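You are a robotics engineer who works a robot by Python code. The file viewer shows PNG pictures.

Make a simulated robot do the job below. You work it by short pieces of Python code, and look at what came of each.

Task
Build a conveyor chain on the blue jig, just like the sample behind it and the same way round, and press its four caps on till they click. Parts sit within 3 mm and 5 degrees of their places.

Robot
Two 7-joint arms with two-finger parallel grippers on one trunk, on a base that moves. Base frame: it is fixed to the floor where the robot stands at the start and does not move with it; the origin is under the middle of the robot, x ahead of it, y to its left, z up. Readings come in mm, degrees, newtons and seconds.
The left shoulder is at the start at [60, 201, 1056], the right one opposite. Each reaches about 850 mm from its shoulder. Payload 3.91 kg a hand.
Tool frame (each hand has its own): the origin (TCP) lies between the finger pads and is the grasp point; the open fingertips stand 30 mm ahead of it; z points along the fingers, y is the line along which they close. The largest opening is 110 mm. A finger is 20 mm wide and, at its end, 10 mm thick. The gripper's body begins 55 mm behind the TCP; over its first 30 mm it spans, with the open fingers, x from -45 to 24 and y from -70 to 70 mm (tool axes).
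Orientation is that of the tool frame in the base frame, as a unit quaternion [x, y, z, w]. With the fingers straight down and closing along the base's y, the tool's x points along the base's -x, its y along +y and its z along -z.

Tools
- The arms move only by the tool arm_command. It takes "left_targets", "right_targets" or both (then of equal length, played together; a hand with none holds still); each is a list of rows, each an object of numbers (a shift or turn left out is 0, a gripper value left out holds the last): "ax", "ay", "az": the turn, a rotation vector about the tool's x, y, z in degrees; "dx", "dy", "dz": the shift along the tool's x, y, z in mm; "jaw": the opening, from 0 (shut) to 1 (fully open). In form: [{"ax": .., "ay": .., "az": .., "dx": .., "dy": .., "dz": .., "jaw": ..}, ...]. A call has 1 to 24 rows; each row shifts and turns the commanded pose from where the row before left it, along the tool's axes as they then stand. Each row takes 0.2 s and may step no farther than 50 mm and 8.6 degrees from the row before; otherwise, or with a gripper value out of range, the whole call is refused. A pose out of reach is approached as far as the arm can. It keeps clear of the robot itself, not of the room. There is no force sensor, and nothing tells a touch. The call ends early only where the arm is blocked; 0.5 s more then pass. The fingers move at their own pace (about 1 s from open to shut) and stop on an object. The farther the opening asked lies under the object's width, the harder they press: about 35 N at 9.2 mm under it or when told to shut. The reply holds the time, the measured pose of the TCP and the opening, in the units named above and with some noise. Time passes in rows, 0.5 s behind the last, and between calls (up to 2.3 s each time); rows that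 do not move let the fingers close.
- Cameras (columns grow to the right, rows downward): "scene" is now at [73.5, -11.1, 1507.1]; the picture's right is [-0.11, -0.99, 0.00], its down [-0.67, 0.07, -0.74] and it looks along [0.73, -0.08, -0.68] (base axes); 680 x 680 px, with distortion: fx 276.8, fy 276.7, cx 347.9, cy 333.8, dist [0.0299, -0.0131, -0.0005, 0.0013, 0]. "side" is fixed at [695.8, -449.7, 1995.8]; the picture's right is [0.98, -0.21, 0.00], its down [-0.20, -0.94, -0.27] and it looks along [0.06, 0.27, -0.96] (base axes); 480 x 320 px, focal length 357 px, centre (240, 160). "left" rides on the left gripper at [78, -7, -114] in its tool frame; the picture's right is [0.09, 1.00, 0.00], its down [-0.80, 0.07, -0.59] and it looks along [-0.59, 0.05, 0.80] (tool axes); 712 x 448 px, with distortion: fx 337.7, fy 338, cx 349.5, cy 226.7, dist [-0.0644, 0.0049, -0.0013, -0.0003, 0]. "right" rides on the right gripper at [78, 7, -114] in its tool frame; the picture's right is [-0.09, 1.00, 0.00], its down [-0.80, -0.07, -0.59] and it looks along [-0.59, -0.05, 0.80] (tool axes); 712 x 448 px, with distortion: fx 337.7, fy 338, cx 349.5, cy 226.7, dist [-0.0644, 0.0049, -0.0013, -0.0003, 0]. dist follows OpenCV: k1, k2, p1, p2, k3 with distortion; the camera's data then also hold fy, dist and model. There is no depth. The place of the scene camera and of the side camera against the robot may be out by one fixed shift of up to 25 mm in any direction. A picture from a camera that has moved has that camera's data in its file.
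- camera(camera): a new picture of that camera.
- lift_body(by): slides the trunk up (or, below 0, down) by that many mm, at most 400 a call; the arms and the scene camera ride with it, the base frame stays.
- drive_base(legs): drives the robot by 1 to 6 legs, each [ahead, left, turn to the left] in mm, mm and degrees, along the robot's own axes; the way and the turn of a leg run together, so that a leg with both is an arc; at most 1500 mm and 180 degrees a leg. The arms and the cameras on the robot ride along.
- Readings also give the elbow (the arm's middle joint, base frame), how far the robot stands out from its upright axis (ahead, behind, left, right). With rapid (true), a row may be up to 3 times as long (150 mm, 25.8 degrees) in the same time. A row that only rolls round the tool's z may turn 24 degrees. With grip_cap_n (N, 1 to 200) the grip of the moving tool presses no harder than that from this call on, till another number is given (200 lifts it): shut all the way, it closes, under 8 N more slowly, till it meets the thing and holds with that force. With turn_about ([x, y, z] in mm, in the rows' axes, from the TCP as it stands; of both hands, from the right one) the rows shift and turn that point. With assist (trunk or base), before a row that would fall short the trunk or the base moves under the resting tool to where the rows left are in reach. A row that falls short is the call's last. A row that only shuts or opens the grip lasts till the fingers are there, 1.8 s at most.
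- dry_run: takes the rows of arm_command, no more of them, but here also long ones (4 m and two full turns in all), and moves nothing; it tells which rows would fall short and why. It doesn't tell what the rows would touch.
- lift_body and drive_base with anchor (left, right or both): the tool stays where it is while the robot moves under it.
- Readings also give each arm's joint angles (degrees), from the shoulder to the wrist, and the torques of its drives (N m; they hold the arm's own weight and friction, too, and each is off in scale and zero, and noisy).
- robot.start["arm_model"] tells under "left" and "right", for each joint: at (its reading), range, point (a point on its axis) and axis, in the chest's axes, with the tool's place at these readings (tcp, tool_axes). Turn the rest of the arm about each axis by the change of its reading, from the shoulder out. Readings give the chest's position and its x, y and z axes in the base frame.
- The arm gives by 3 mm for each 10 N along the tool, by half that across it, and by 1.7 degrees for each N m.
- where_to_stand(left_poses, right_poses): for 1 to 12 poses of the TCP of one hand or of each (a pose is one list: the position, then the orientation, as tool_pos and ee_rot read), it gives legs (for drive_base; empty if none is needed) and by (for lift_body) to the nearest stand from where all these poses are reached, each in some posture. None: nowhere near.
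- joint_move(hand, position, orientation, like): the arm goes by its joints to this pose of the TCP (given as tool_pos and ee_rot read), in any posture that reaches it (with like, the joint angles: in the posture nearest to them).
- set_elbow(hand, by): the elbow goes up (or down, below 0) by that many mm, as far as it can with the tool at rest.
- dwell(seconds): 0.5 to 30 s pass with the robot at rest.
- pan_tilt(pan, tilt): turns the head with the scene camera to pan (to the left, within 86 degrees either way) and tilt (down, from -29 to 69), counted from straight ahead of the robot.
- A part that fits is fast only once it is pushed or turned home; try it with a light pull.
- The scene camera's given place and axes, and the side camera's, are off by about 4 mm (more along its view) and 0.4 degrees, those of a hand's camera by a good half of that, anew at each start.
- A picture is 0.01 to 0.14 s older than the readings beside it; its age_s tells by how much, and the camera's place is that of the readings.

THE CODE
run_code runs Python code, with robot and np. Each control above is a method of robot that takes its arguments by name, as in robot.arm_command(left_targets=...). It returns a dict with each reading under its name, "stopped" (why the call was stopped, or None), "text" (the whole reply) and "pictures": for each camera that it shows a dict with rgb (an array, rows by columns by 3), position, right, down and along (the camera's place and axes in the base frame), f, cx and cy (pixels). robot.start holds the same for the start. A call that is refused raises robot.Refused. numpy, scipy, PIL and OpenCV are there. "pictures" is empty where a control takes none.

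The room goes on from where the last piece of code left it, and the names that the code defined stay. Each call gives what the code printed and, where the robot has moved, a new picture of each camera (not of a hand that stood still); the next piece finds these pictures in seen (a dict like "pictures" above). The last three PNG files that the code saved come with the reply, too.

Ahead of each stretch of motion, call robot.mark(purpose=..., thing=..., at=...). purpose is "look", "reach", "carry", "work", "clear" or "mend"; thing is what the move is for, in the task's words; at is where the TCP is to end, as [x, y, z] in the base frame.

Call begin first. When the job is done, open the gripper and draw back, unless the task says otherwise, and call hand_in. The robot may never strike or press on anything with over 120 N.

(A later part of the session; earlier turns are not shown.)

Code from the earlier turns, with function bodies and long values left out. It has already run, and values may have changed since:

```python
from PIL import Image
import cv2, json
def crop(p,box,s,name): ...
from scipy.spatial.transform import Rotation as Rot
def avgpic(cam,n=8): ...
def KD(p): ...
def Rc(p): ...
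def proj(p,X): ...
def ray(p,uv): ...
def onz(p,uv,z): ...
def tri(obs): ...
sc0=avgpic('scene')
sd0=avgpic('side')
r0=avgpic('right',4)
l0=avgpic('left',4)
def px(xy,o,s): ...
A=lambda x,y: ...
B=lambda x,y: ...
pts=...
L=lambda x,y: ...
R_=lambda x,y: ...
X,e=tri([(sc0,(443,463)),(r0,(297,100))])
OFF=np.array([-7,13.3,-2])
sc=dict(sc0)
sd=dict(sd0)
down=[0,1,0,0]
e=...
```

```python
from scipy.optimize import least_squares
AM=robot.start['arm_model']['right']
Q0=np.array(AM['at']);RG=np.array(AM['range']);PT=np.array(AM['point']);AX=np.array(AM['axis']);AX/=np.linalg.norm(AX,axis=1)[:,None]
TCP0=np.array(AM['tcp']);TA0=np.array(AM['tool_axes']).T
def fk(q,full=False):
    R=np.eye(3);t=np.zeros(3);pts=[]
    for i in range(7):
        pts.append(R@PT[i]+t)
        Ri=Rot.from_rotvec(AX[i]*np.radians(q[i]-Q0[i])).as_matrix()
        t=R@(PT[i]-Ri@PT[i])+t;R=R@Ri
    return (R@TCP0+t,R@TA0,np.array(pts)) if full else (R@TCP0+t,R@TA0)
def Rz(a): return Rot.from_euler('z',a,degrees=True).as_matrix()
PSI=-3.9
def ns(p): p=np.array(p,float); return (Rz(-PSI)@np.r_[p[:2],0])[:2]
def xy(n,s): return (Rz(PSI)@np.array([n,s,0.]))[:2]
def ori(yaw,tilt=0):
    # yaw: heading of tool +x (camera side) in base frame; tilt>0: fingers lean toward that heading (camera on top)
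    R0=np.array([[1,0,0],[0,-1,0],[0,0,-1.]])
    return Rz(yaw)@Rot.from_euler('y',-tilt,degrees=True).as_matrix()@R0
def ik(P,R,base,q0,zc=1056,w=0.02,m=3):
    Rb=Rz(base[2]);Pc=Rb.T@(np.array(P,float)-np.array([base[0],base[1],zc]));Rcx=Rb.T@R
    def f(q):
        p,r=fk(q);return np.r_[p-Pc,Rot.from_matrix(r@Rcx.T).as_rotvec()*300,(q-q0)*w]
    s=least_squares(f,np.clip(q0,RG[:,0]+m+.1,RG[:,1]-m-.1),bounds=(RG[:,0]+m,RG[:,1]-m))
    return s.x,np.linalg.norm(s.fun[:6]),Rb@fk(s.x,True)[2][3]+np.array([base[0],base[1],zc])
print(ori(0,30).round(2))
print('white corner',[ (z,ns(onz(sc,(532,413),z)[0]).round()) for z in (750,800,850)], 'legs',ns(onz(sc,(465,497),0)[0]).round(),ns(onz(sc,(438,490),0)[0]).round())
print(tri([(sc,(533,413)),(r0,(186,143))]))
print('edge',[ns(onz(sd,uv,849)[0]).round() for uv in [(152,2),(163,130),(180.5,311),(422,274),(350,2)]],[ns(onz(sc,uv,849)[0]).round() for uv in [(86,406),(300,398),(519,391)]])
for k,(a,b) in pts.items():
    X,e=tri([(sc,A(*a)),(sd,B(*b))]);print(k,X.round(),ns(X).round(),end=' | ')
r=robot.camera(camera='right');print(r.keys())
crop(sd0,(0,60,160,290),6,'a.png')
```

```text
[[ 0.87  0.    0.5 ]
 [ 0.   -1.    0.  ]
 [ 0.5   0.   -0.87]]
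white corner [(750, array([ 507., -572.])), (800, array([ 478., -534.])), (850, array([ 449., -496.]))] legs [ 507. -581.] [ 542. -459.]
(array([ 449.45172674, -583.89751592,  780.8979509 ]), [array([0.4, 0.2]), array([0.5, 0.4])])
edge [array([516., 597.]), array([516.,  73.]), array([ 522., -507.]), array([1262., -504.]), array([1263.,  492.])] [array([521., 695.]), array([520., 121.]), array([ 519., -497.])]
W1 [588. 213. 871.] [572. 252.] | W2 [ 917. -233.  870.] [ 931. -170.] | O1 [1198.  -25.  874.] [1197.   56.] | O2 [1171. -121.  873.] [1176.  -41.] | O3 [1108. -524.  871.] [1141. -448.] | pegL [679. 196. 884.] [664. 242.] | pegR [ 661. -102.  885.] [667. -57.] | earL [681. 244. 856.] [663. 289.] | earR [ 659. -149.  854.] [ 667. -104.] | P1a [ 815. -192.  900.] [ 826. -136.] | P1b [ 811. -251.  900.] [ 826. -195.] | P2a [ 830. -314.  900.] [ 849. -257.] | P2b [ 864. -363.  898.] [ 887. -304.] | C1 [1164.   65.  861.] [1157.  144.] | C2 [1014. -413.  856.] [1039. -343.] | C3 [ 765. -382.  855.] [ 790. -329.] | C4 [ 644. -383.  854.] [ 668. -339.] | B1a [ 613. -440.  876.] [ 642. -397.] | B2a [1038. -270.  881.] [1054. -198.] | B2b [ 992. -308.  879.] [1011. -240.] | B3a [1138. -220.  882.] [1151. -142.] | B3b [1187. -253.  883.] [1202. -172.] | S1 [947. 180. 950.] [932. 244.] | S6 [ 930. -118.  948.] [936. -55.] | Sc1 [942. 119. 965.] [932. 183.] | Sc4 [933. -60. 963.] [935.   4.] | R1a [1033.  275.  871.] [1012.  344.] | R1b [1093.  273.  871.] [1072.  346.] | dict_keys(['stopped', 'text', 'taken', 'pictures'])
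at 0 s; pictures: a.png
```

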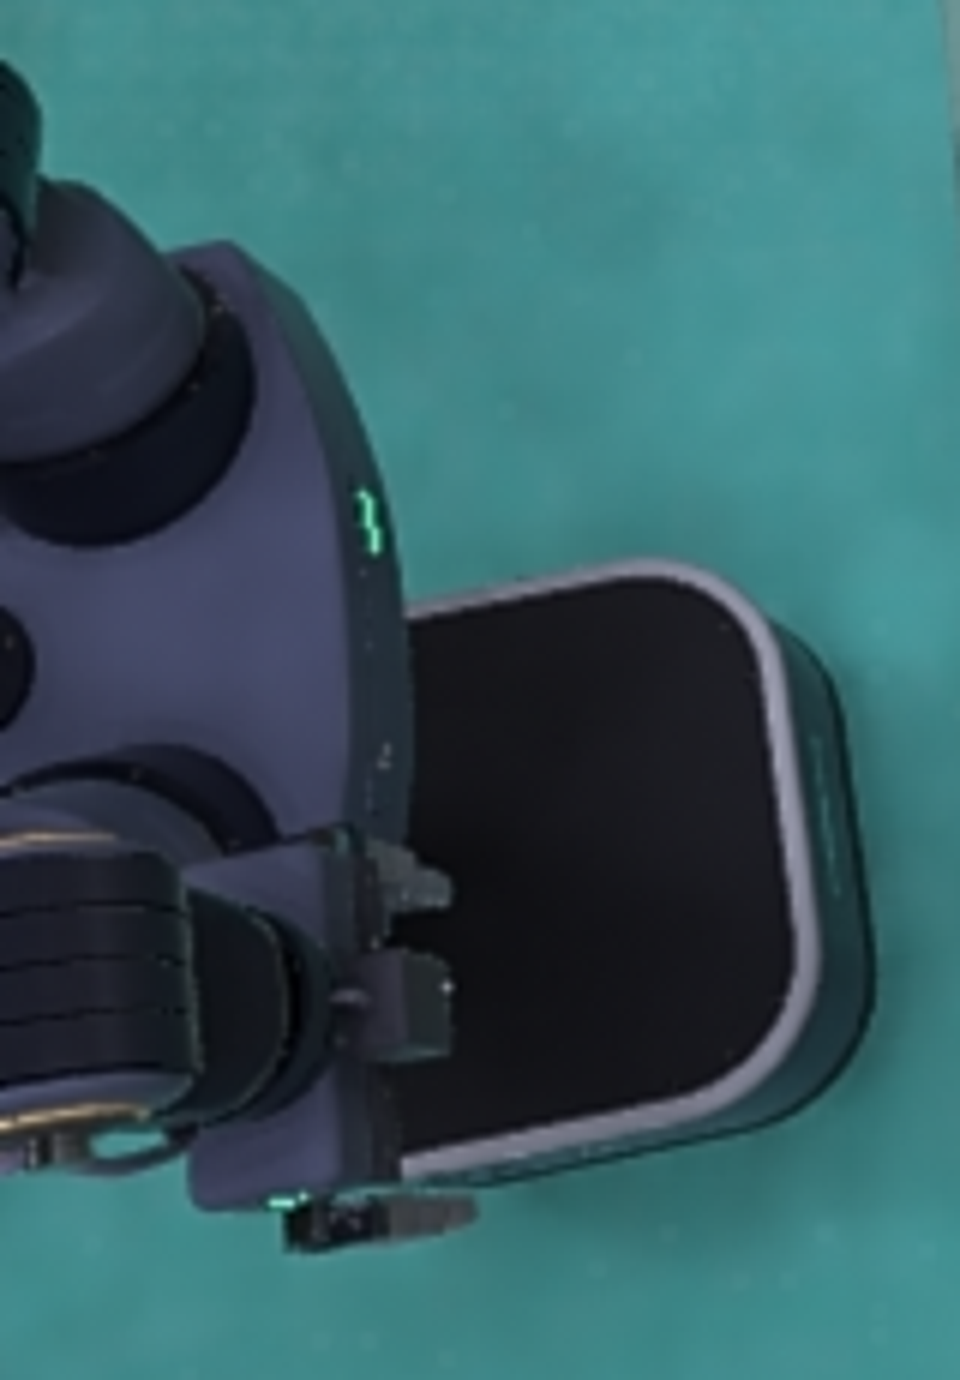

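```python
def stand(n,s,th):
    c=np.array([n,s])-(Rz(th)@[60,-201,0])[:2]
    return np.r_[xy(*c),th+PSI]
b1=stand(435,-190,65);print(b1,ns(b1))
def pose(n,s,z,yaw,t=0,gp=25):
    R=ori(yaw+PSI,t);return np.r_[xy(n,s),z]-R[:,2]*gp,R
def chain(b,lst,q=Q0,steps=8):
    prev=None
    for nm,a in lst:
        a=np.array(list(a)+[0]*(5-len(a)),float)
        for u in (np.linspace(0,1,steps+1)[1:] if prev is not None else [1]):
            aa=a if prev is None else prev+(a-prev)*u
            q,e,el=ik(*pose(*aa),b,q)
        prev=a
        print(nm.ljust(6),q.round().astype(int),round(e,1),'elbow',ns(el).round(),el[2].round())
    return q
chain(b1,[('st',(630,-10,1177,-115)),('P1',(826,-165,855,-90)),('J23',(665,153,870,-90)),('P2',(868,-280,855,-51)),('J45',(666,33,870,-90)),('B1',(642,-427,855,-85)),('J12',(665,213,870,-90)),
('B2',(1033,-219,855,-135)),('J34',(665,93,870,-90)),('B3',(1151,-142,865,-30,35)),('J6',(667,-57,880,90,35))])
chain(b1,[('st',(630,-10,1177,-115)),('O3',(1141,-448,860,-45,35)),('J6',(667,-57,880,-180,35)),('W3',(1005,-30,860,-180)),('W1',(572,252,860,-90))]);
```

```text
[ 216.10444314 -174.534777     61.1       ] [ 227.4750391  -159.43219661]
st     [ 17 -11  18  95 -17  96  -1] 0.0 elbow [ 495. -289.] 1374.0
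P1     [ 49  19 -12 106 -10  39 -78] 0.0 elbow [ 635. -205.] 1328.0
J23    [ -1  34  -9 100 -21  45 -17] 0.0 elbow [600. -59.] 1320.0
P2     [  72   22   -5   94   -4   44 -137] 0.0 elbow [ 653. -248.] 1309.0
J45    [ 10  20  -9 120 -27  37 -21] 0.0 elbow [ 598. -143.] 1348.0
B1     [  87   11  -32  122   28   33 -169] 0.0 elbow [ 595. -262.] 1346.0
J12    [ 10  42  12  88 -35  55  -5] 0.0 elbow [642. -42.] 1278.0
B2     [ 68  47   5  46 -13  70 -42] 0.0 elbow [ 741. -232.] 1194.0
J34    [ 22  27  13 111 -38  45  -7] 0.0 elbow [ 638. -127.] 1319.0
B3     [  56   56   11   39  -56   51 -115] 0.0 elbow [ 757. -170.] 1156.0
J6     [  70    6    8  138 -122  -30 -143] 0.0 elbow [ 572. -243.] 1361.0
st     [ 17 -11  18  95 -17  96  -1] 0.0 elbow [ 495. -289.] 1374.0
O3     [  79   59   -3   25  -24   47 -138] 0.0 elbow [ 755. -278.] 1123.0
J6     [ 18  27 -31 107  12  69  13] 0.0 elbow [ 631. -123.] 1323.0
W3     [ 34  51 -32  48  13  69  10] 0.0 elbow [719. -82.] 1203.0
W1     [-18  48 -14  89 -13  48  -8] 0.0 elbow [540.  21.] 1297.0
at 0 s; pictures: none, as the robot has not moved
```

```python
def leg(cur,tgt):
    D=(Rz(-cur[2])@np.r_[np.array(tgt[:2])-cur[:2],0]);th=tgt[2]-cur[2];h=np.radians(th)/2
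    v=Rz(-th/2)@D*(h/np.sin(h) if abs(h)>1e-6 else 1)
    return [float(v[0]),float(v[1]),float(th)]
lg=leg(np.array([0,0,0.]),b1);print(lg)
robot.mark(purpose='reach',thing='first yellow pin link',at=[813,-221,880])
last=robot.drive_base(legs=[lg]);print(last['text'])
```

```text
[102.16434923334333, -272.8989352860675, 61.1]
time: 3.4
left_tool_pos: [97.2, 360.8, 1157.2]
left_ee_rot: [-0.511, 0.86, 0.0, 0.0]
left_finger_gap: 109.9
left_joint angles: [5.9, 7.2, -1.2, 81.5, -19.7, 88.9, -7.2]
left_joint torques: [-2.22, -10.32, 3.7, -7.11, -0.05, 0.11, 0.15]
left_elbow: [-15.3, 66.6, 1370.4]
right_tool_pos: [634.7, -22.4, 1202.2]
right_ee_rot: [-0.511, 0.86, -0.001, -0.001]
right_finger_gap: 110.0
right_joint angles: [16.5, -6.7, 20.3, 91.3, -17.8, 96.1, 2.0]
right_joint torques: [-1.21, -6.71, 1.58, -7.07, -0.08, -0.05, 0.01]
right_elbow: [496.0, -298.7, 1376.4]
trunk travel left (down, up): [-500.0, 90.0]
robot x, y, heading: [216.3, -174.3, 61.4]
stands out: [458.0, 287.0, 430.0, 366.0]
chest position: [216.7, -172.2, 1055.9]
chest axes: [[0.4779, 0.8784, -0.001], [-0.8784, 0.4779, 0.0], [0.0005, 0.0009, 1.0]]
head pan, tilt: [-6.3, 42.5]
at 3 s; pictures: scene, right, left, side
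```

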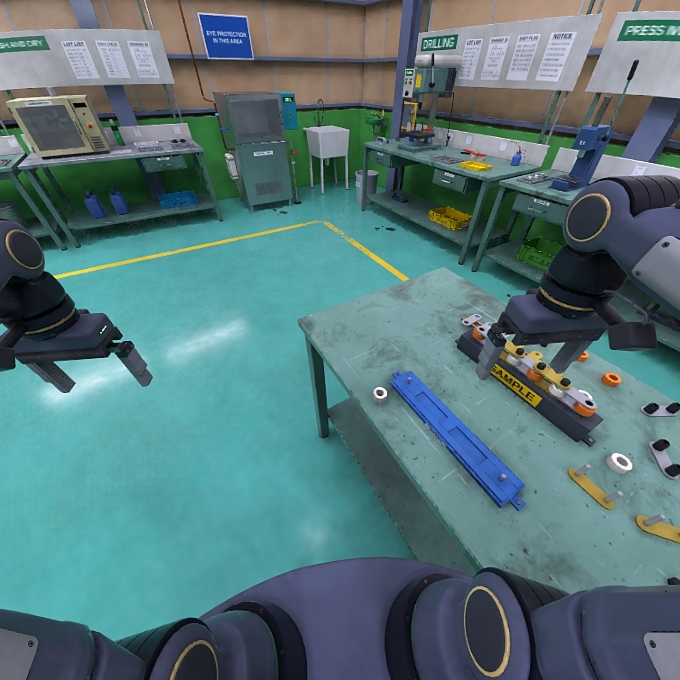

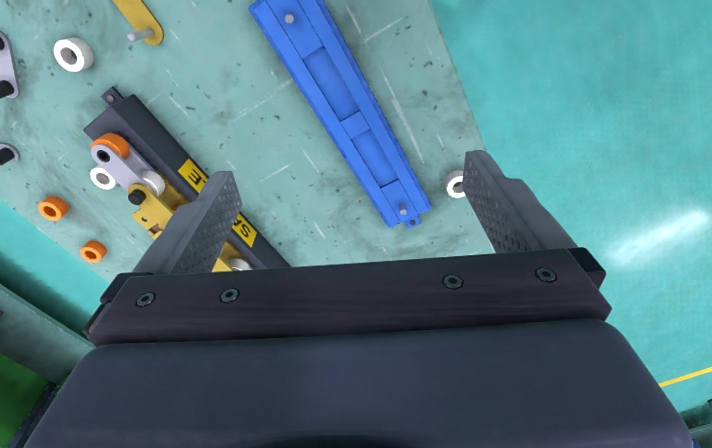

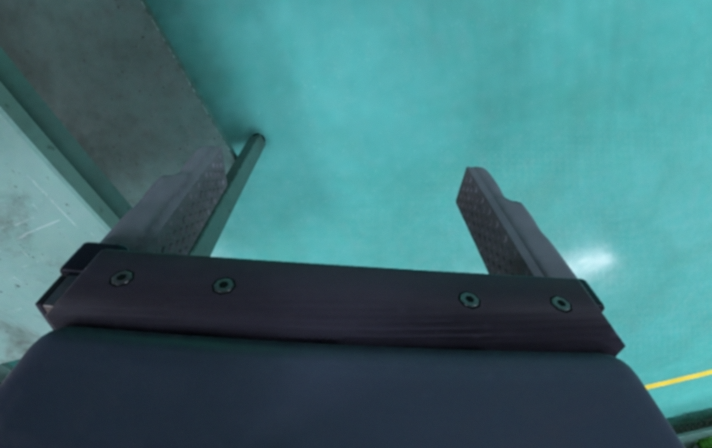

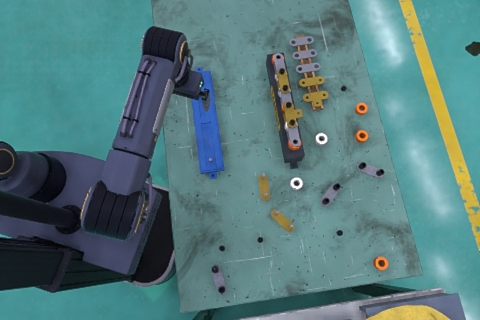

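```python
ps=[robot.camera(camera='right')['pictures']['right'] for _ in range(8)]
print(np.array([p['position'] for p in ps]));print(np.array([p['along'] for p in ps]))
r1=avgpic('right',6);sc1=avgpic('scene',6);sd1=avgpic('side',4)
crop(r1,(230,0,490,240),5,'a.png');crop(r1,(0,0,260,280),4.5,'b.png');crop(sc1,(360,300,680,560),4.5,'c.png')
print(proj(r1,[[679.3,196.1,884.1],[661,-102,885],[588.8,214,869.1]]))
r=robot.dry_run(right_targets=[{'dz':10}]);print(r.keys(),r['text'])
```

```text
[[ 591.9  -87.7 1317.1]
 [ 591.9  -87.7 1317.1]
 [ 591.9  -87.7 1317.1]
 [ 591.9  -87.7 1317.1]
 [ 591.9  -87.7 1317.1]
 [ 591.9  -87.7 1317.1]
 [ 591.9  -87.7 1317.1]
 [ 591.9  -87.7 1317.1]]
[[ 0.3284  0.4935 -0.8053]
 [ 0.3284  0.4935 -0.8053]
 [ 0.3284  0.4935 -0.8053]
 [ 0.3284  0.4935 -0.8053]
 [ 0.3284  0.4935 -0.8053]
 [ 0.3284  0.4935 -0.8053]
 [ 0.3284  0.4935 -0.8053]
 [ 0.3284  0.4935 -0.8053]]
[[404.52963185 208.85054479]
 [290.47409218  13.75106875]
 [461.30657004 184.10730328]]
dict_keys(['stopped', 'text', 'every row is in reach', 'pictures']) every row is in reach
at 3 s; pictures: scene, side, a.png, b.png, c.png
```

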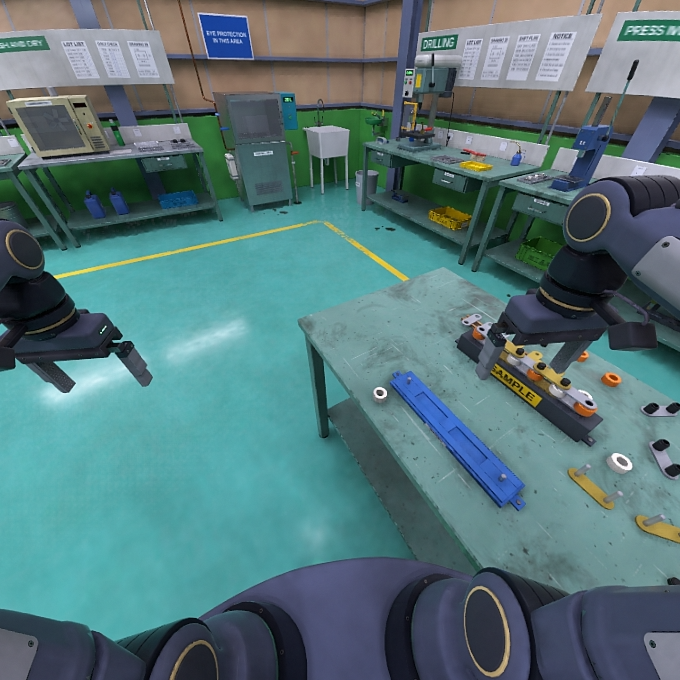

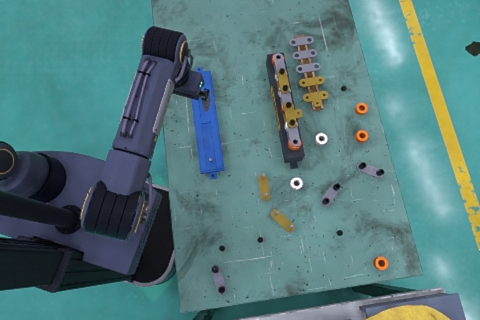

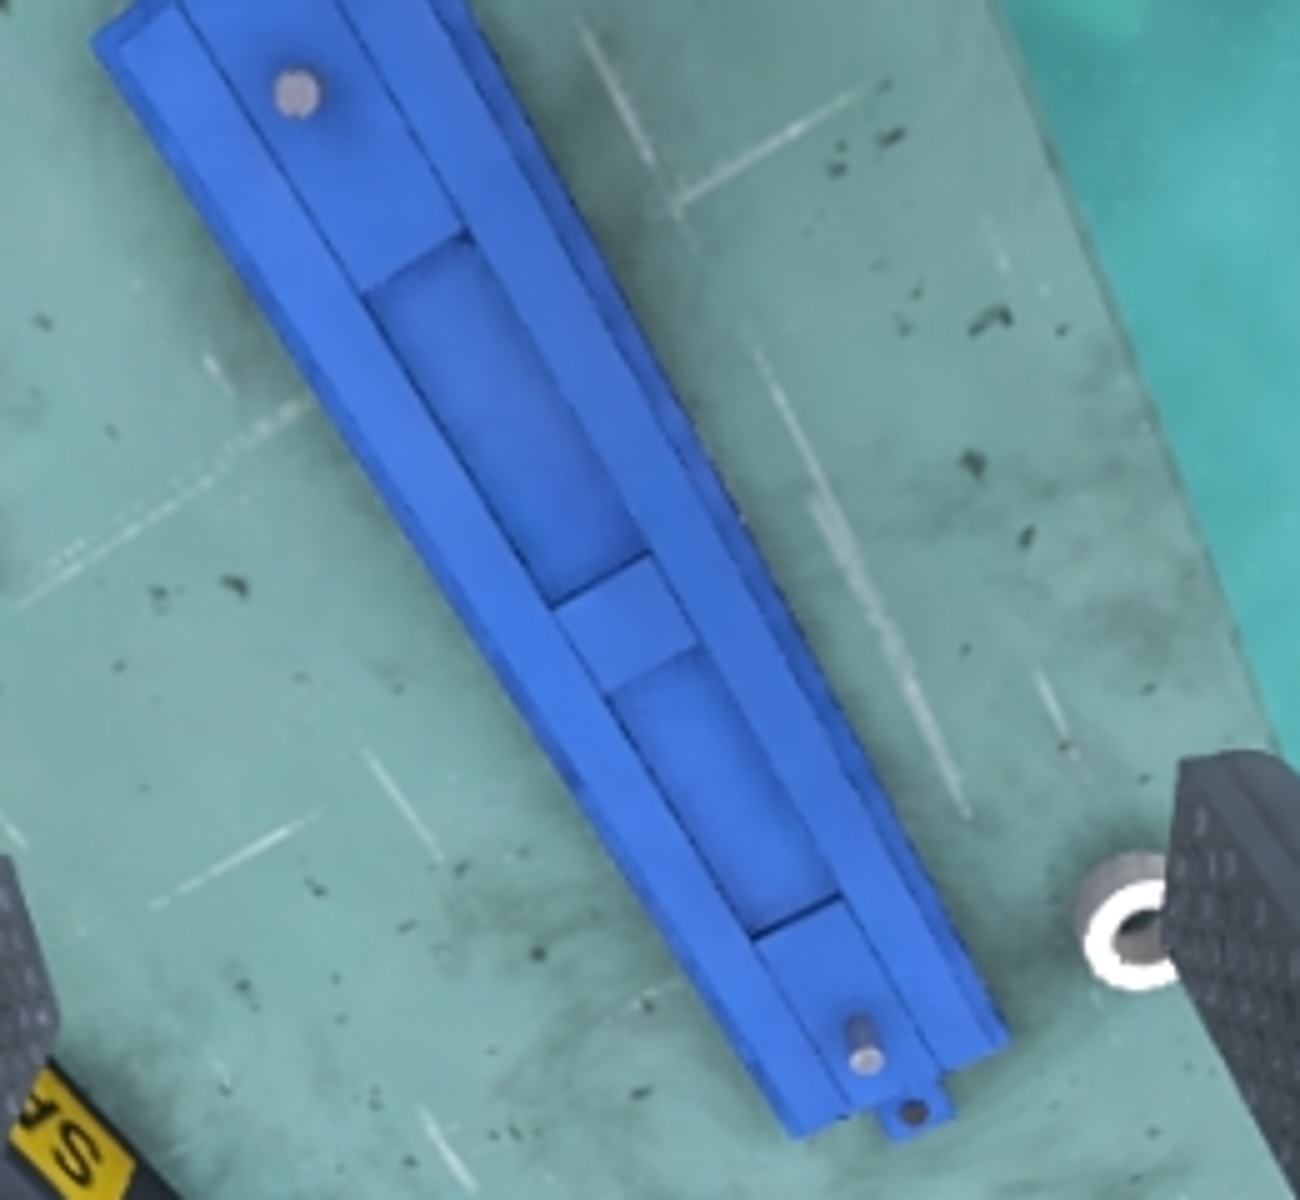

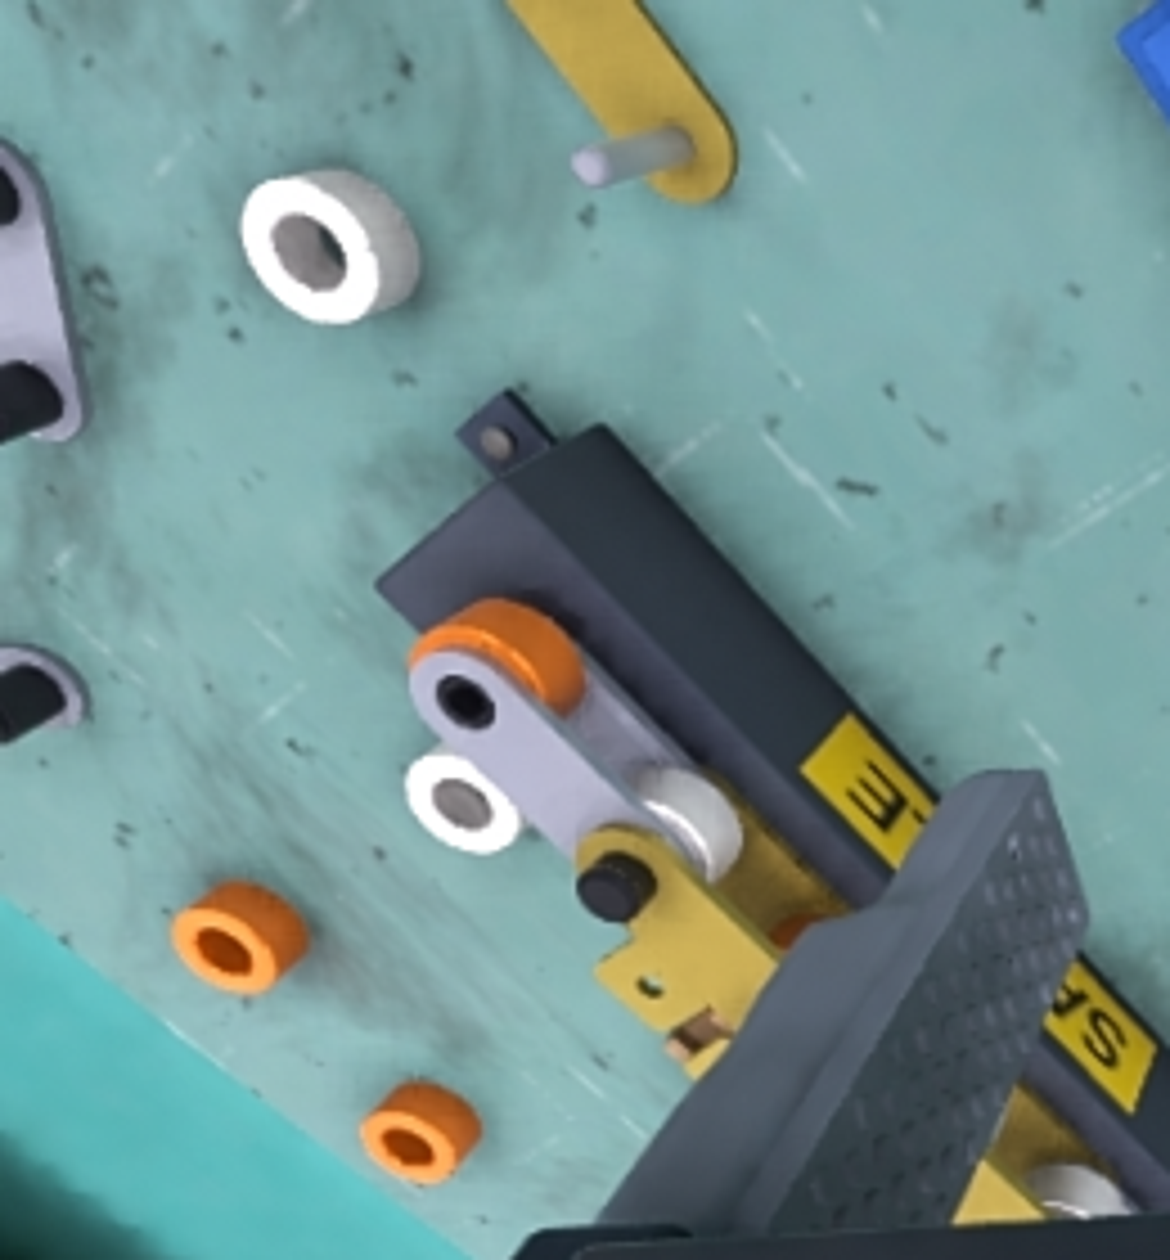

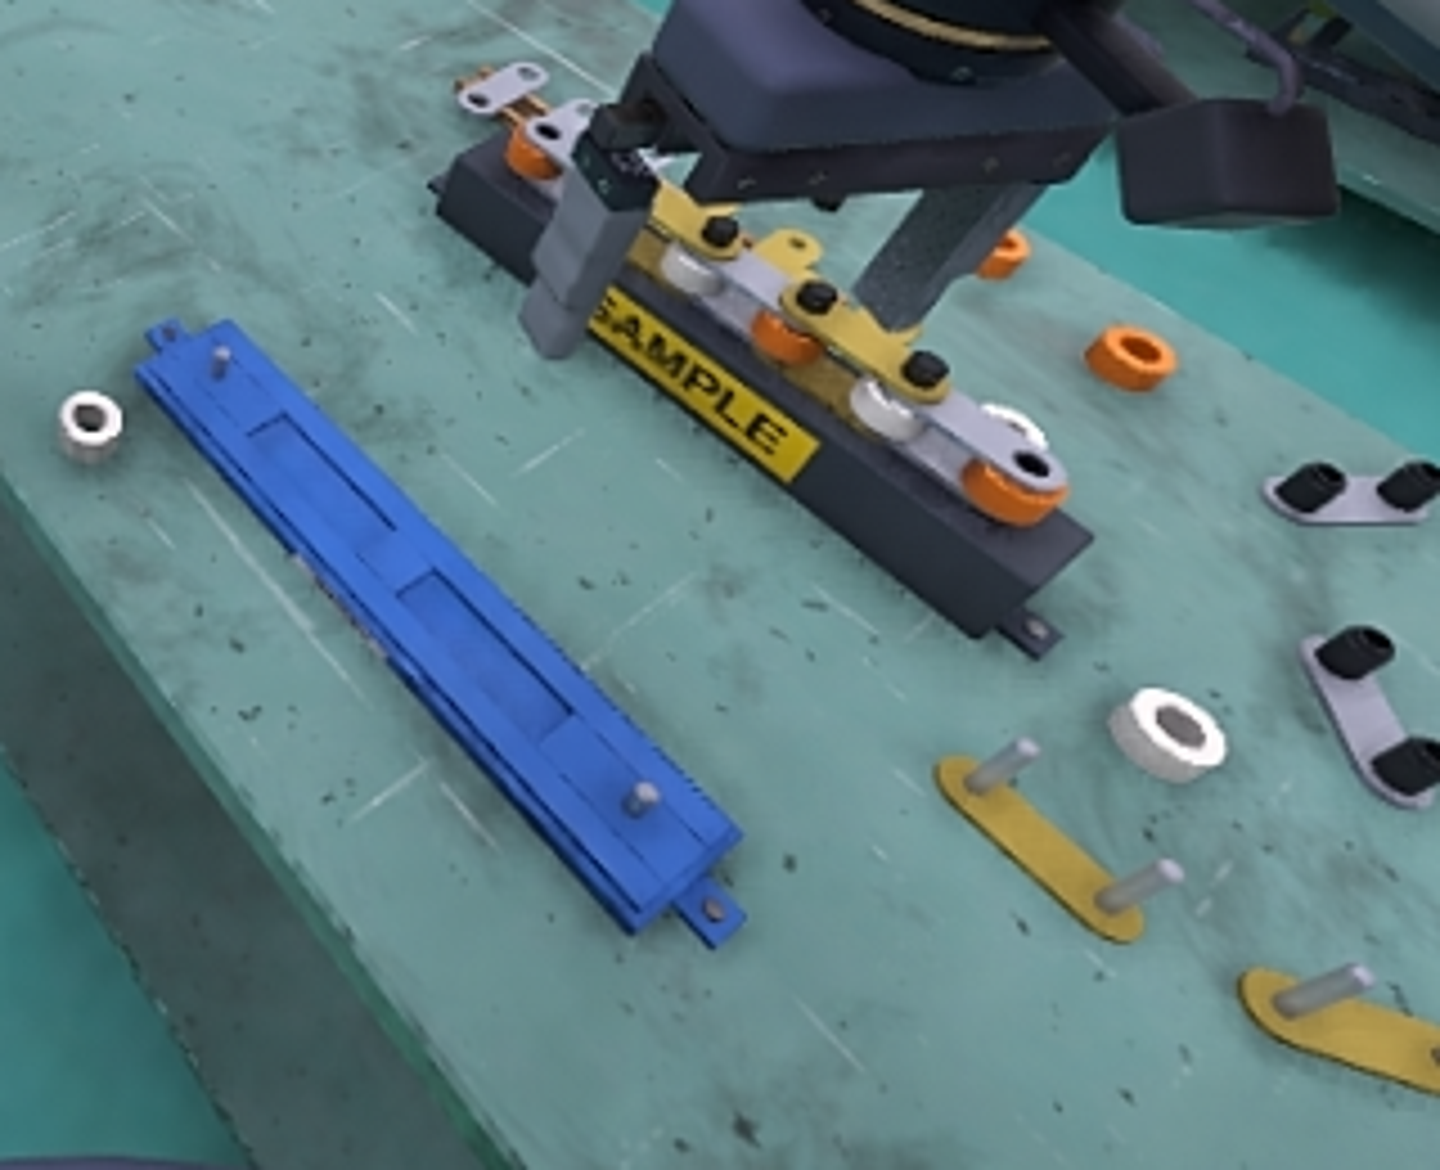

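```python
from scipy.spatial.transform import Slerp
from scipy.interpolate import CubicSpline, PchipInterpolator
def meas(r): return np.array(r['right_tool_pos']),Rot.from_quat(r['right_ee_rot']).as_matrix()
CP,CR=meas(last); CJ=110.
LOG=[]
def path(wps,v=45.,w=8.0,ease=True):
    # wps: list of (P,R); smooth curve through them -> list of poses and their param (waypoint index)
    Ps=np.array([CP]+[np.array(p,float) for p,_ in wps]);Rs=Rot.from_matrix([CR]+[r for _,r in wps])
    cost=[max(np.linalg.norm(Ps[i+1]-Ps[i])/v,np.degrees((Rs[i].inv()*Rs[i+1]).magnitude())/w,1e-3) for i in range(len(wps))]
    T=np.r_[0,np.cumsum(cost)];f=PchipInterpolator(T,Ps) if len(wps)>2 else (PchipInterpolator(T,Ps) if len(wps)==2 else (lambda t:Ps[0]+np.outer(t,Ps[1]-Ps[0])/T[-1]))
    sl=Slerp(T,Rs);tt=np.linspace(0,T[-1],600);PP=f(tt);RR=sl(tt)
    ds=np.maximum(np.linalg.norm(np.diff(PP,axis=0),axis=1)/v,np.degrees((RR[:-1].inv()*RR[1:]).magnitude())/w)+1e-9
    S_=np.r_[0,np.cumsum(ds)];L_=S_[-1]
    if ease and L_>1.0:
        n=int(np.ceil(L_+1.1));wt=np.ones(n);wt[0]=.55;wt[-1]=.35
    else:
        n=max(1,int(np.ceil(L_)));wt=np.ones(n)
    s=np.cumsum(wt)/wt.sum()*L_;t=np.clip(np.interp(s,S_,tt),0,T[-1]);t[-1]=T[-1]
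    return list(zip(f(t),sl(t).as_matrix())),np.interp(t,T,np.arange(len(T)))
def torows(poses,P,R):
    rows=[]
    for p,r in poses:
        d=R.T@(p-P);a=np.degrees(Rot.from_matrix(R.T@r).as_rotvec())
        rows.append(dict(dx=float(d[0]),dy=float(d[1]),dz=float(d[2]),ax=float(a[0]),ay=float(a[1]),az=float(a[2])));P,R=p,r
    return rows
def report(r):
    P,R=meas(r);e=np.degrees(Rot.from_matrix(R@CR.T).as_rotvec())
    print('t',r['time'],'tcp',P,'err',(P-CP).round(1),e.round(2),'gap',r['right_finger_gap'],'q',r['right_joint angles'],'chest z',r['chest position'][2],'STOP '+str(r['stopped']) if r['stopped'] else '')
def go(wps,jaw=None,jaw_from=0.,v=45.,w=8.0,dry=False,ease=True,**kw):
    global CP,CR,CJ,last
    poses,u=path(wps,v,w,ease);rows=torows(poses,CP,CR)
    if jaw is not None:
        for row,ui in zip(rows,u):
            if ui>=jaw_from: row['jaw']=jaw/110.
    if dry:
        k=int(np.ceil(len(rows)/24));pp=poses[::-1][::k][::-1]
        print(len(rows),'rows',robot.dry_run(right_targets=torows(pp,CP,CR))['text']);return
    for i in range(0,len(rows),24):
        last=robot.arm_command(right_targets=rows[i:i+24],**kw)
        CP,CR=poses[min(i+24,len(rows))-1]
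        LOG.append((CP,CR,{k:x for k,x in last.items() if k!='pictures'}))
        if last['stopped']: print(last['text']);break
    if jaw is not None: CJ=jaw
    report(last);return last
def grip(mm,**kw):
    global CJ,last
    last=robot.arm_command(right_targets=[{'jaw':mm/110.}],**kw);CJ=mm
    LOG.append((CP,CR,{k:x for k,x in last.items() if k!='pictures'}));report(last)
PICS={}
def snap(name,n=4):
    p=avgpic('right',n);p['CP']=CP.copy();p['CR']=CR.copy();p['MP'],p['MR']=meas(last);PICS[name]=p;return p
PICS['r1']=r1;r1['CP']=CP.copy();r1['CR']=CR.copy();r1['MP'],r1['MR']=meas(last)
print(onz(r1,px((680,147),(0,0),4.5),853))
robot.mark(purpose='reach',thing='first yellow pin link',at=[813,-224,881])
go([([814,-224,950],ori(-94.4))],jaw=46)
p=snap('p1h');crop(p,(200,0,500,260),4.5,'a.png')
```

```text
[[ 821.17434454 -187.39647227  853.        ]]
t 6.5 tcp [ 812.8 -225.1  949.4] err [-1.2 -1.1 -0.6] [0.09 0.24 0.03] gap 46.4 q [41.6, 10.0, -19.1, 103.3, -8.4, 50.4, -79.8] chest z 1055.9
at 6 s; pictures: scene, right, side, a.png
```

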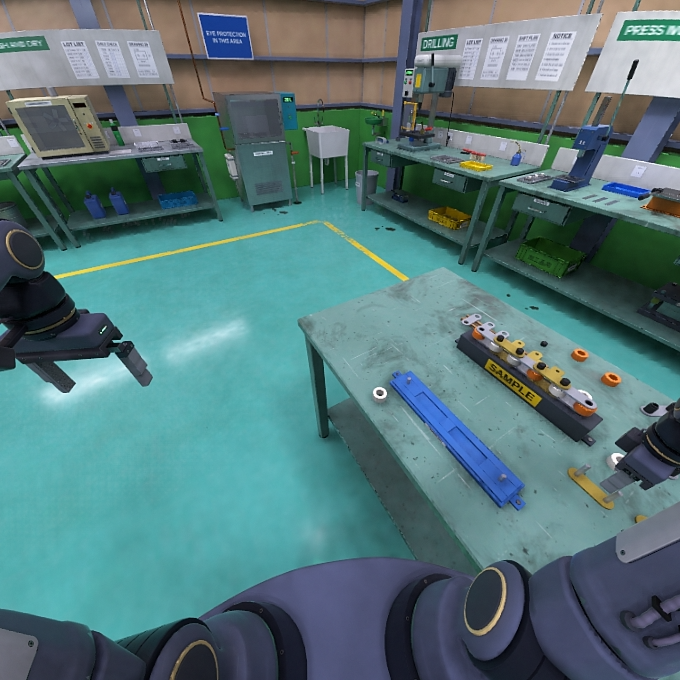

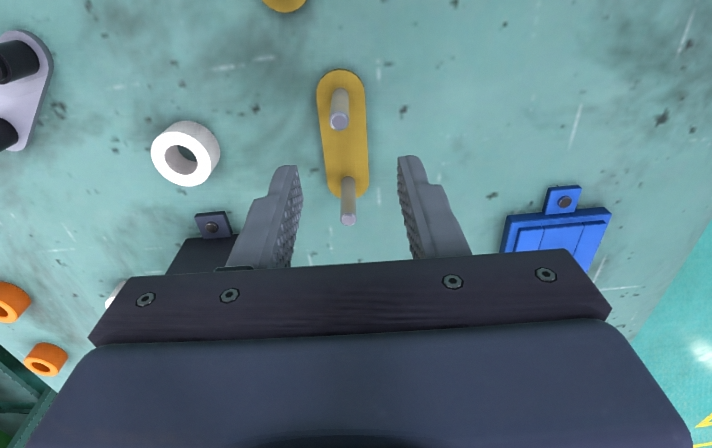

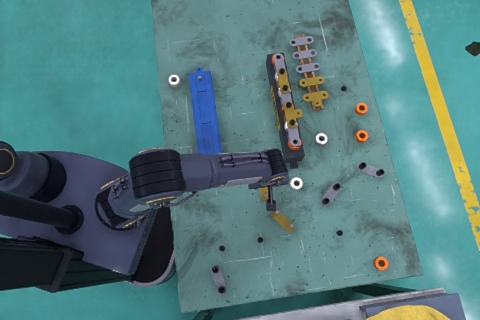

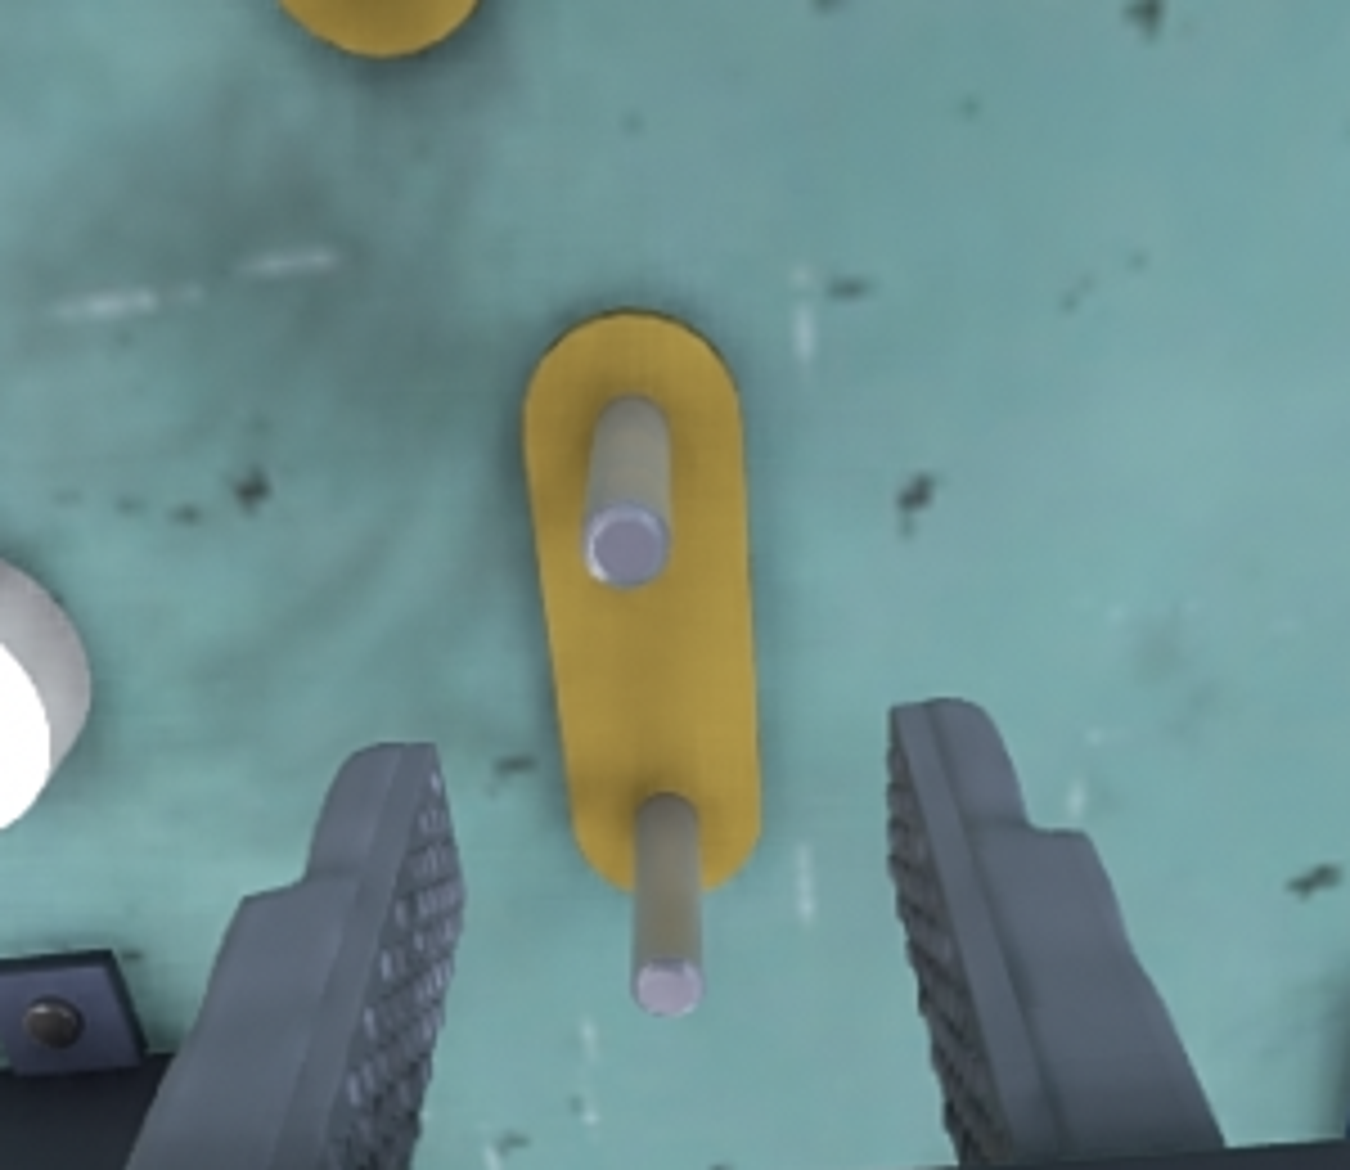

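```python
from scipy.ndimage import map_coordinates, gaussian_filter
# nominal mount from readings
Ms=[(P_['MR'].T@(P_['position']-P_['MP']),P_['MR'].T@Rc(P_).T) for P_ in PICS.values()]
for m in Ms: print(m[0].round(2),m[1].T.round(4).tolist())
def ortho(p,z,x0,x1,y0,y1,res=0.25):
    xs=np.arange(x0,x1,res);ys=np.arange(y0,y1,res);X,Y=np.meshgrid(xs,ys)
    uv=proj(p,np.c_[X.ravel(),Y.ravel(),np.full(X.size,z)]).reshape(*X.shape,2).astype(np.float32)
    return cv2.remap(p['rgb'],uv[...,0],uv[...,1],cv2.INTER_CUBIC)
def proj(p,X):
    X=np.atleast_2d(np.array(X,float));c=(X-p['position'])@Rc(p).T
    x=c[:,0]/c[:,2];y=c[:,1]/c[:,2];k1,k2,p1,p2,k3=p.get('dist',np.zeros(5));r2=x*x+y*y;g=1+k1*r2+k2*r2**2+k3*r2**3
    return np.c_[p['f']*(x*g+2*p1*x*y+p2*(r2+2*x*x))+p['cx'],p.get('fy',p['f'])*(y*g+p1*(r2+2*y*y)+2*p2*x*y)+p['cy']]
def circ(c,r,z,a0=0,a1=360,n=48):
    a=np.radians(np.linspace(a0,a1,n));return np.c_[c[0]+r*np.cos(a),c[1]+r*np.sin(a),np.full(n,z)]
def seg(a,b,n=20): return np.linspace(np.array(a,float),np.array(b,float),n)
def place(cs,x,y,yaw,z=0): return [c@Rz(yaw).T+[x,y,z] for c in cs]
def edgefit(p,model,x0,rng=(5,3,2,1.5),thr=6,verbose=True,prior=None):
    ps=p if isinstance(p,list) else [p]
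    ims=[gaussian_filter(q['rgb'].astype(float),(0.6,0.6,0)) for q in ps];x=np.array(x0,float)
    def uvs(x):
        m=model(x);m=m if isinstance(p,list) else [m]
        return [[proj(q,c) for c in cs] for q,cs in zip(ps,m)]
    for r in rng:
        U=[];N=[];Wt=[]
        for im,cs in zip(ims,uvs(x)):
            uv=np.vstack(cs);t=np.vstack([np.gradient(c,axis=0) for c in cs]);nn=np.c_[t[:,1],-t[:,0]];nn/=np.linalg.norm(nn,axis=1)[:,None]+1e-9
            s=np.arange(-r-.25,r+.3,.25);q=uv[:,None,:]+nn[:,None,:]*s[None,:,None]
            pr=np.stack([map_coordinates(im[...,k],[q[...,1],q[...,0]],order=3 if r<2 else 1,mode='nearest') for k in range(3)],-1)
            g=np.linalg.norm(np.gradient(pr,.25,axis=1),axis=2);k=np.argmax(g[:,1:-1],1)+1;i=np.arange(len(k))
            a,b,c=g[i,k-1],g[i,k],g[i,k+1];ok=(b>=a)&(b>=c)&(b>thr)&(uv[:,0]>2)&(uv[:,1]>2)&(uv[:,0]<im.shape[1]-3)&(uv[:,1]<im.shape[0]-3)
            d=s[k]+.25*np.clip(.5*(a-c)/(a-2*b+c-1e-9),-1,1)
            U.append(uv+nn*d[:,None]);N.append(nn);Wt.append(ok*1.)
        U=np.vstack(U);N=np.vstack(N);Wt=np.concatenate(Wt)
        def f(x):
            e=Wt*((np.vstack([np.vstack(cs) for cs in uvs(x)])-U)*N).sum(1)
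            return e if prior is None else np.r_[e,prior(x)]
        so=least_squares(f,x,loss='cauchy',f_scale=max(.3,r/5));x=so.x
    e=so.fun[:len(Wt)][Wt>0]
    if verbose: print('fit',x.round(2),'n %d/%d'%(Wt.sum(),len(Wt)),'med|e| %.2f px'%np.median(abs(e)))
    return x
def show(p,cs,name='a.png',box=None,s=None,pad=25,col=(255,0,0)):
    uv=np.vstack([proj(p,c) for c in cs]) if len(cs) else None
    if box is None: box=(int(max(0,uv[:,0].min()-pad)),int(max(0,uv[:,1].min()-pad)),int(min(p['rgb'].shape[1],uv[:,0].max()+pad)),int(min(p['rgb'].shape[0],uv[:,1].max()+pad)))
    if s is None: s=max(1,int(min(900/(box[2]-box[0]),800/(box[3]-box[1]))))
    im=np.array(Image.fromarray(p['rgb']).crop(box).resize(((box[2]-box[0])*s,(box[3]-box[1])*s),Image.BICUBIC))
    for c in cs:
        for q in (proj(p,c)-box[:2]+.5)*s-.5: cv2.circle(im,(int(round(q[0])),int(round(q[1]))),1,col,-1)
    Image.fromarray(im).save(name);return im
p=PICS['p1h']
Q=lambda x,y:px((x,y),(200,0),4.5)
print('pin top',tri([(p,Q(668,987)),(r1,px((590,166),(0,0),4.5))]))
print('sample ear',tri([(p,Q(52,1022)),(r1,px((497,442),(0,0),4.5))]))
print('W2',tri([(p,(181,160)),(r1,px((310,251),(0,0),4.5))]))
for z in (896,898,900,902): a=onz(p,[Q(627,548),Q(668,988)],z);print(z,a.round(1).tolist(),np.linalg.norm(a[0]-a[1]).round(2))
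o=[ortho(q,850,690,990,-260,-60,.5) for q in (r1,p)];Image.fromarray(np.hstack(o)).save('a.png')
for x in (-10,10):print(proj(p,[p['MP']+p['MR']@[x,y,30] for y in(-23.2,23.2)]).round(1).tolist())
print(Q(435,745),Q(890,708),Q(465,893))
```

```text
[  78.13    6.29 -114.69] [[-0.0877, 0.9962, -0.0003], [-0.8007, -0.0706, -0.595], [-0.5927, -0.0519, 0.8037]]
[  78.73    6.3  -115.67] [[-0.0868, 0.9962, -0.0017], [-0.8007, -0.0707, -0.5949], [-0.5929, -0.0503, 0.8038]]
pin top (array([ 819.99108129, -188.18185312,  900.12436713]), [array([-0.3,  0.3]), array([ 0. , -0.3])])
sample ear (array([ 931.00351775, -168.23183488,  856.77329707]), [array([-0.6,  0.4]), array([ 0.2, -0.4])])
W2 (array([ 920.37692413, -230.18911735,  870.25122851]), [array([-0.3,  0.2]), array([ 0.1, -0.2])])
896 [[814.8, -246.0, 896.0], [820.3, -185.3, 896.0]] 61.0
898 [[814.7, -246.7, 898.0], [820.1, -186.7, 898.0]] 60.27
900 [[814.5, -247.4, 900.0], [819.8, -188.1, 900.0]] 59.55
902 [[814.3, -248.1, 902.0], [819.6, -189.5, 902.0]] 58.83
[[306.3, 200.0], [398.0, 193.1]]
[[299.5, 164.2], [397.8, 156.3]]
[296.27777778 165.16666667] [397.38888889 156.94444444] [302.94444444 198.05555556]
at 6 s; pictures: a.png
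```

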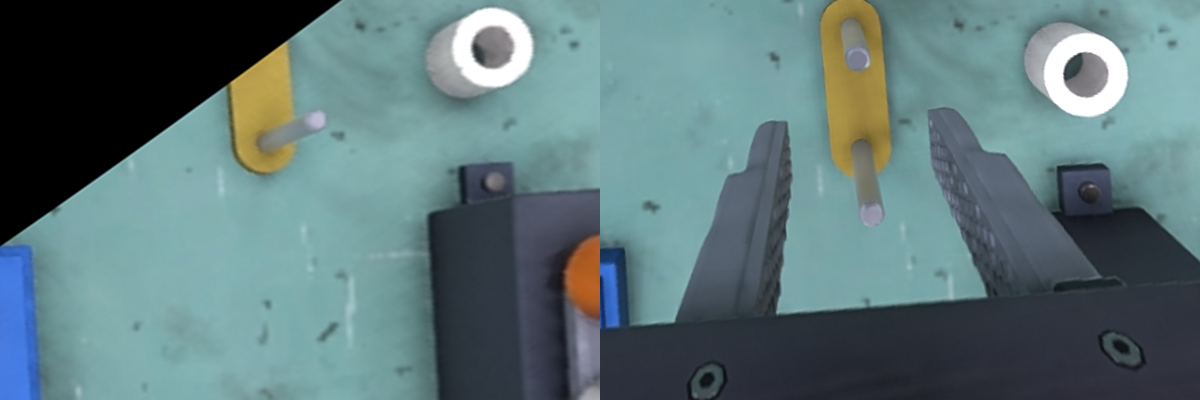

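```python
for k,q in PICS.items(): print(k,(q['CR'].T@(q['position']-q['CP'])).round(2),(q['CR'].T@Rc(q).T).T.round(4).tolist())
def hp(im,s=8):
    g=im.astype(np.float32).mean(2) if im.ndim==3 else im.astype(np.float32)
    return cv2.GaussianBlur(g,(0,0),1.5)-cv2.GaussianBlur(g,(0,0),s)
def shift(a,b,m):
    r=cv2.matchTemplate(b,a[m:-m,m:-m],cv2.TM_CCOEFF_NORMED);_,v,_,(x,y)=cv2.minMaxLoc(r)
    if not(0<x<2*m and 0<y<2*m): return np.zeros(2),0
    f=lambda a,b,c:.5*(a-c)/(a-2*b+c)
    return np.array([x+f(*r[y,x-1:x+2])-m,y+f(*r[y-1:y+2,x])-m]),v
for c in [(858,-192),(942,-198),(797,-168),(838,-145),(755,-175),(975,-240),(735,-160)]:
    a,b=[hp(ortho(q,850,c[0]-14,c[0]+14,c[1]-14,c[1]+14,.25),16) for q in (r1,p)]
    d,v=shift(a,b,16);X,e=tri([(r1,proj(r1,[c[0],c[1],850])[0]),(p,proj(p,[c[0]+d[0]*.25,c[1]+d[1]*.25,850])[0])]);print(c,(d*.25).round(2),round(v,2),X.round(1),e)
def stadium(R,z,h=30,ends=(1,1),gap=0):
    cs=[seg([-h,R,z],[h,R,z],24),seg([-h,-R,z],[h,-R,z],24)]
    if ends[0]: cs.append(circ((h,0),R,z,-88,88,30))
    if ends[1]: cs.append(circ((-h,0),R,z,92,268,30))
    return cs
m=lambda x:place(stadium(x[4],x[3])+[circ((30,0),x[6],x[5]),circ((-30,0),x[6],x[5])],*x[:3])
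x=edgefit(p,m,[817.3,-217.5,-95,853,14,898.5,4.5]);show(p,m(x))
```

```text
r1 [  78.13    6.29 -114.69] [[-0.0877, 0.9962, -0.0003], [-0.8007, -0.0706, -0.595], [-0.5927, -0.0519, 0.8037]]
p1h [  80.06    6.88 -115.  ] [[-0.0863, 0.9963, -0.0061], [-0.7999, -0.0728, -0.5956], [-0.5939, -0.0466, 0.8033]]
(858, -192) [0. 0.] 0 [ 858.  -192.1  850.1] [array([-0.1, -0. ]), array([ 0., -0.])]
(942, -198) [-0.96 -1.13] 0.37 [ 942.3 -198.4  848.8] [array([ 0.2, -0.3]), array([-0.5,  0.3])]
(797, -168) [ 0.02 -0.51] 0.57 [ 797.1 -168.2  849.6] [array([-0. , -0.1]), array([-0.1,  0.1])]
(838, -145) [-0.41 -0.28] 0.73 [ 837.8 -145.1  850. ] [array([ 0. , -0.2]), array([-0.2,  0.2])]
(755, -175) [1.61 2.01] 0.29 [ 755.8 -174.3  850.8] [array([-0.3,  1.1]), array([ 1.3, -1.2])]
(975, -240) [-1.02 -0.52] 0.99 [ 975.  -240.2  849.3] [array([ 0.2, -0.3]), array([-0.5,  0.2])]
(735, -160) [0. 0.] 0 [ 735.  -160.   850.1] [array([-0., -0.]), array([ 0., -0.])]
fit [ 817.41 -217.25  -95.04  852.32   14.91  899.12    4.61] n 190/204 med|e| 0.13 px
at 6 s; pictures: a.png
```

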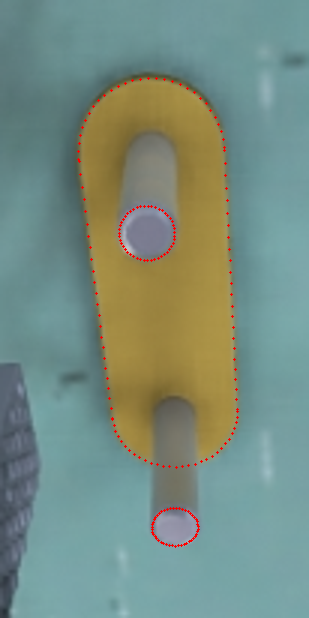

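```python
MR0=np.array([[-0.0872,0.9962,0],[-0.8010,-0.0701,-0.5946],[-0.5923,-0.0518,0.8040]])
u,_,vt=np.linalg.svd(MR0);MR0=u@vt
MT0=np.array([78.,7,-114])
def toolcam(p,T=None,R=None):
    q=dict(p);T=MT0 if T is None else T;R=MR0 if R is None else R
    q['position']=T;q['right'],q['down'],q['along']=R;return q
def fing(g,sg,zt=30,hw=10):
    y=sg*g/2
    return [seg([hw,y,zt],[hw,y,-15],16),seg([-hw,y,zt],[-hw,y,0],10),seg([hw,y,zt],[-hw,y,zt],10),seg([hw,y,zt],[hw,y+sg*10,zt],6)]
ims=[]
for q,g in((r1,110),(PICS['p1h'],46.4)):
    for sg in(-1,1):
        c=proj(toolcam(q),[0,sg*(g/2+5),8])[0].astype(int)
        ims.append(show(toolcam(q),fing(g,sg),box=(c[0]-42,c[1]-62,c[0]+42,c[1]+58),s=8))
Image.fromarray(np.hstack(ims[:2])).save('a.png');Image.fromarray(np.hstack(ims[2:])).save('b.png')
```

```text
at 6 s; pictures: a.png, b.png
```

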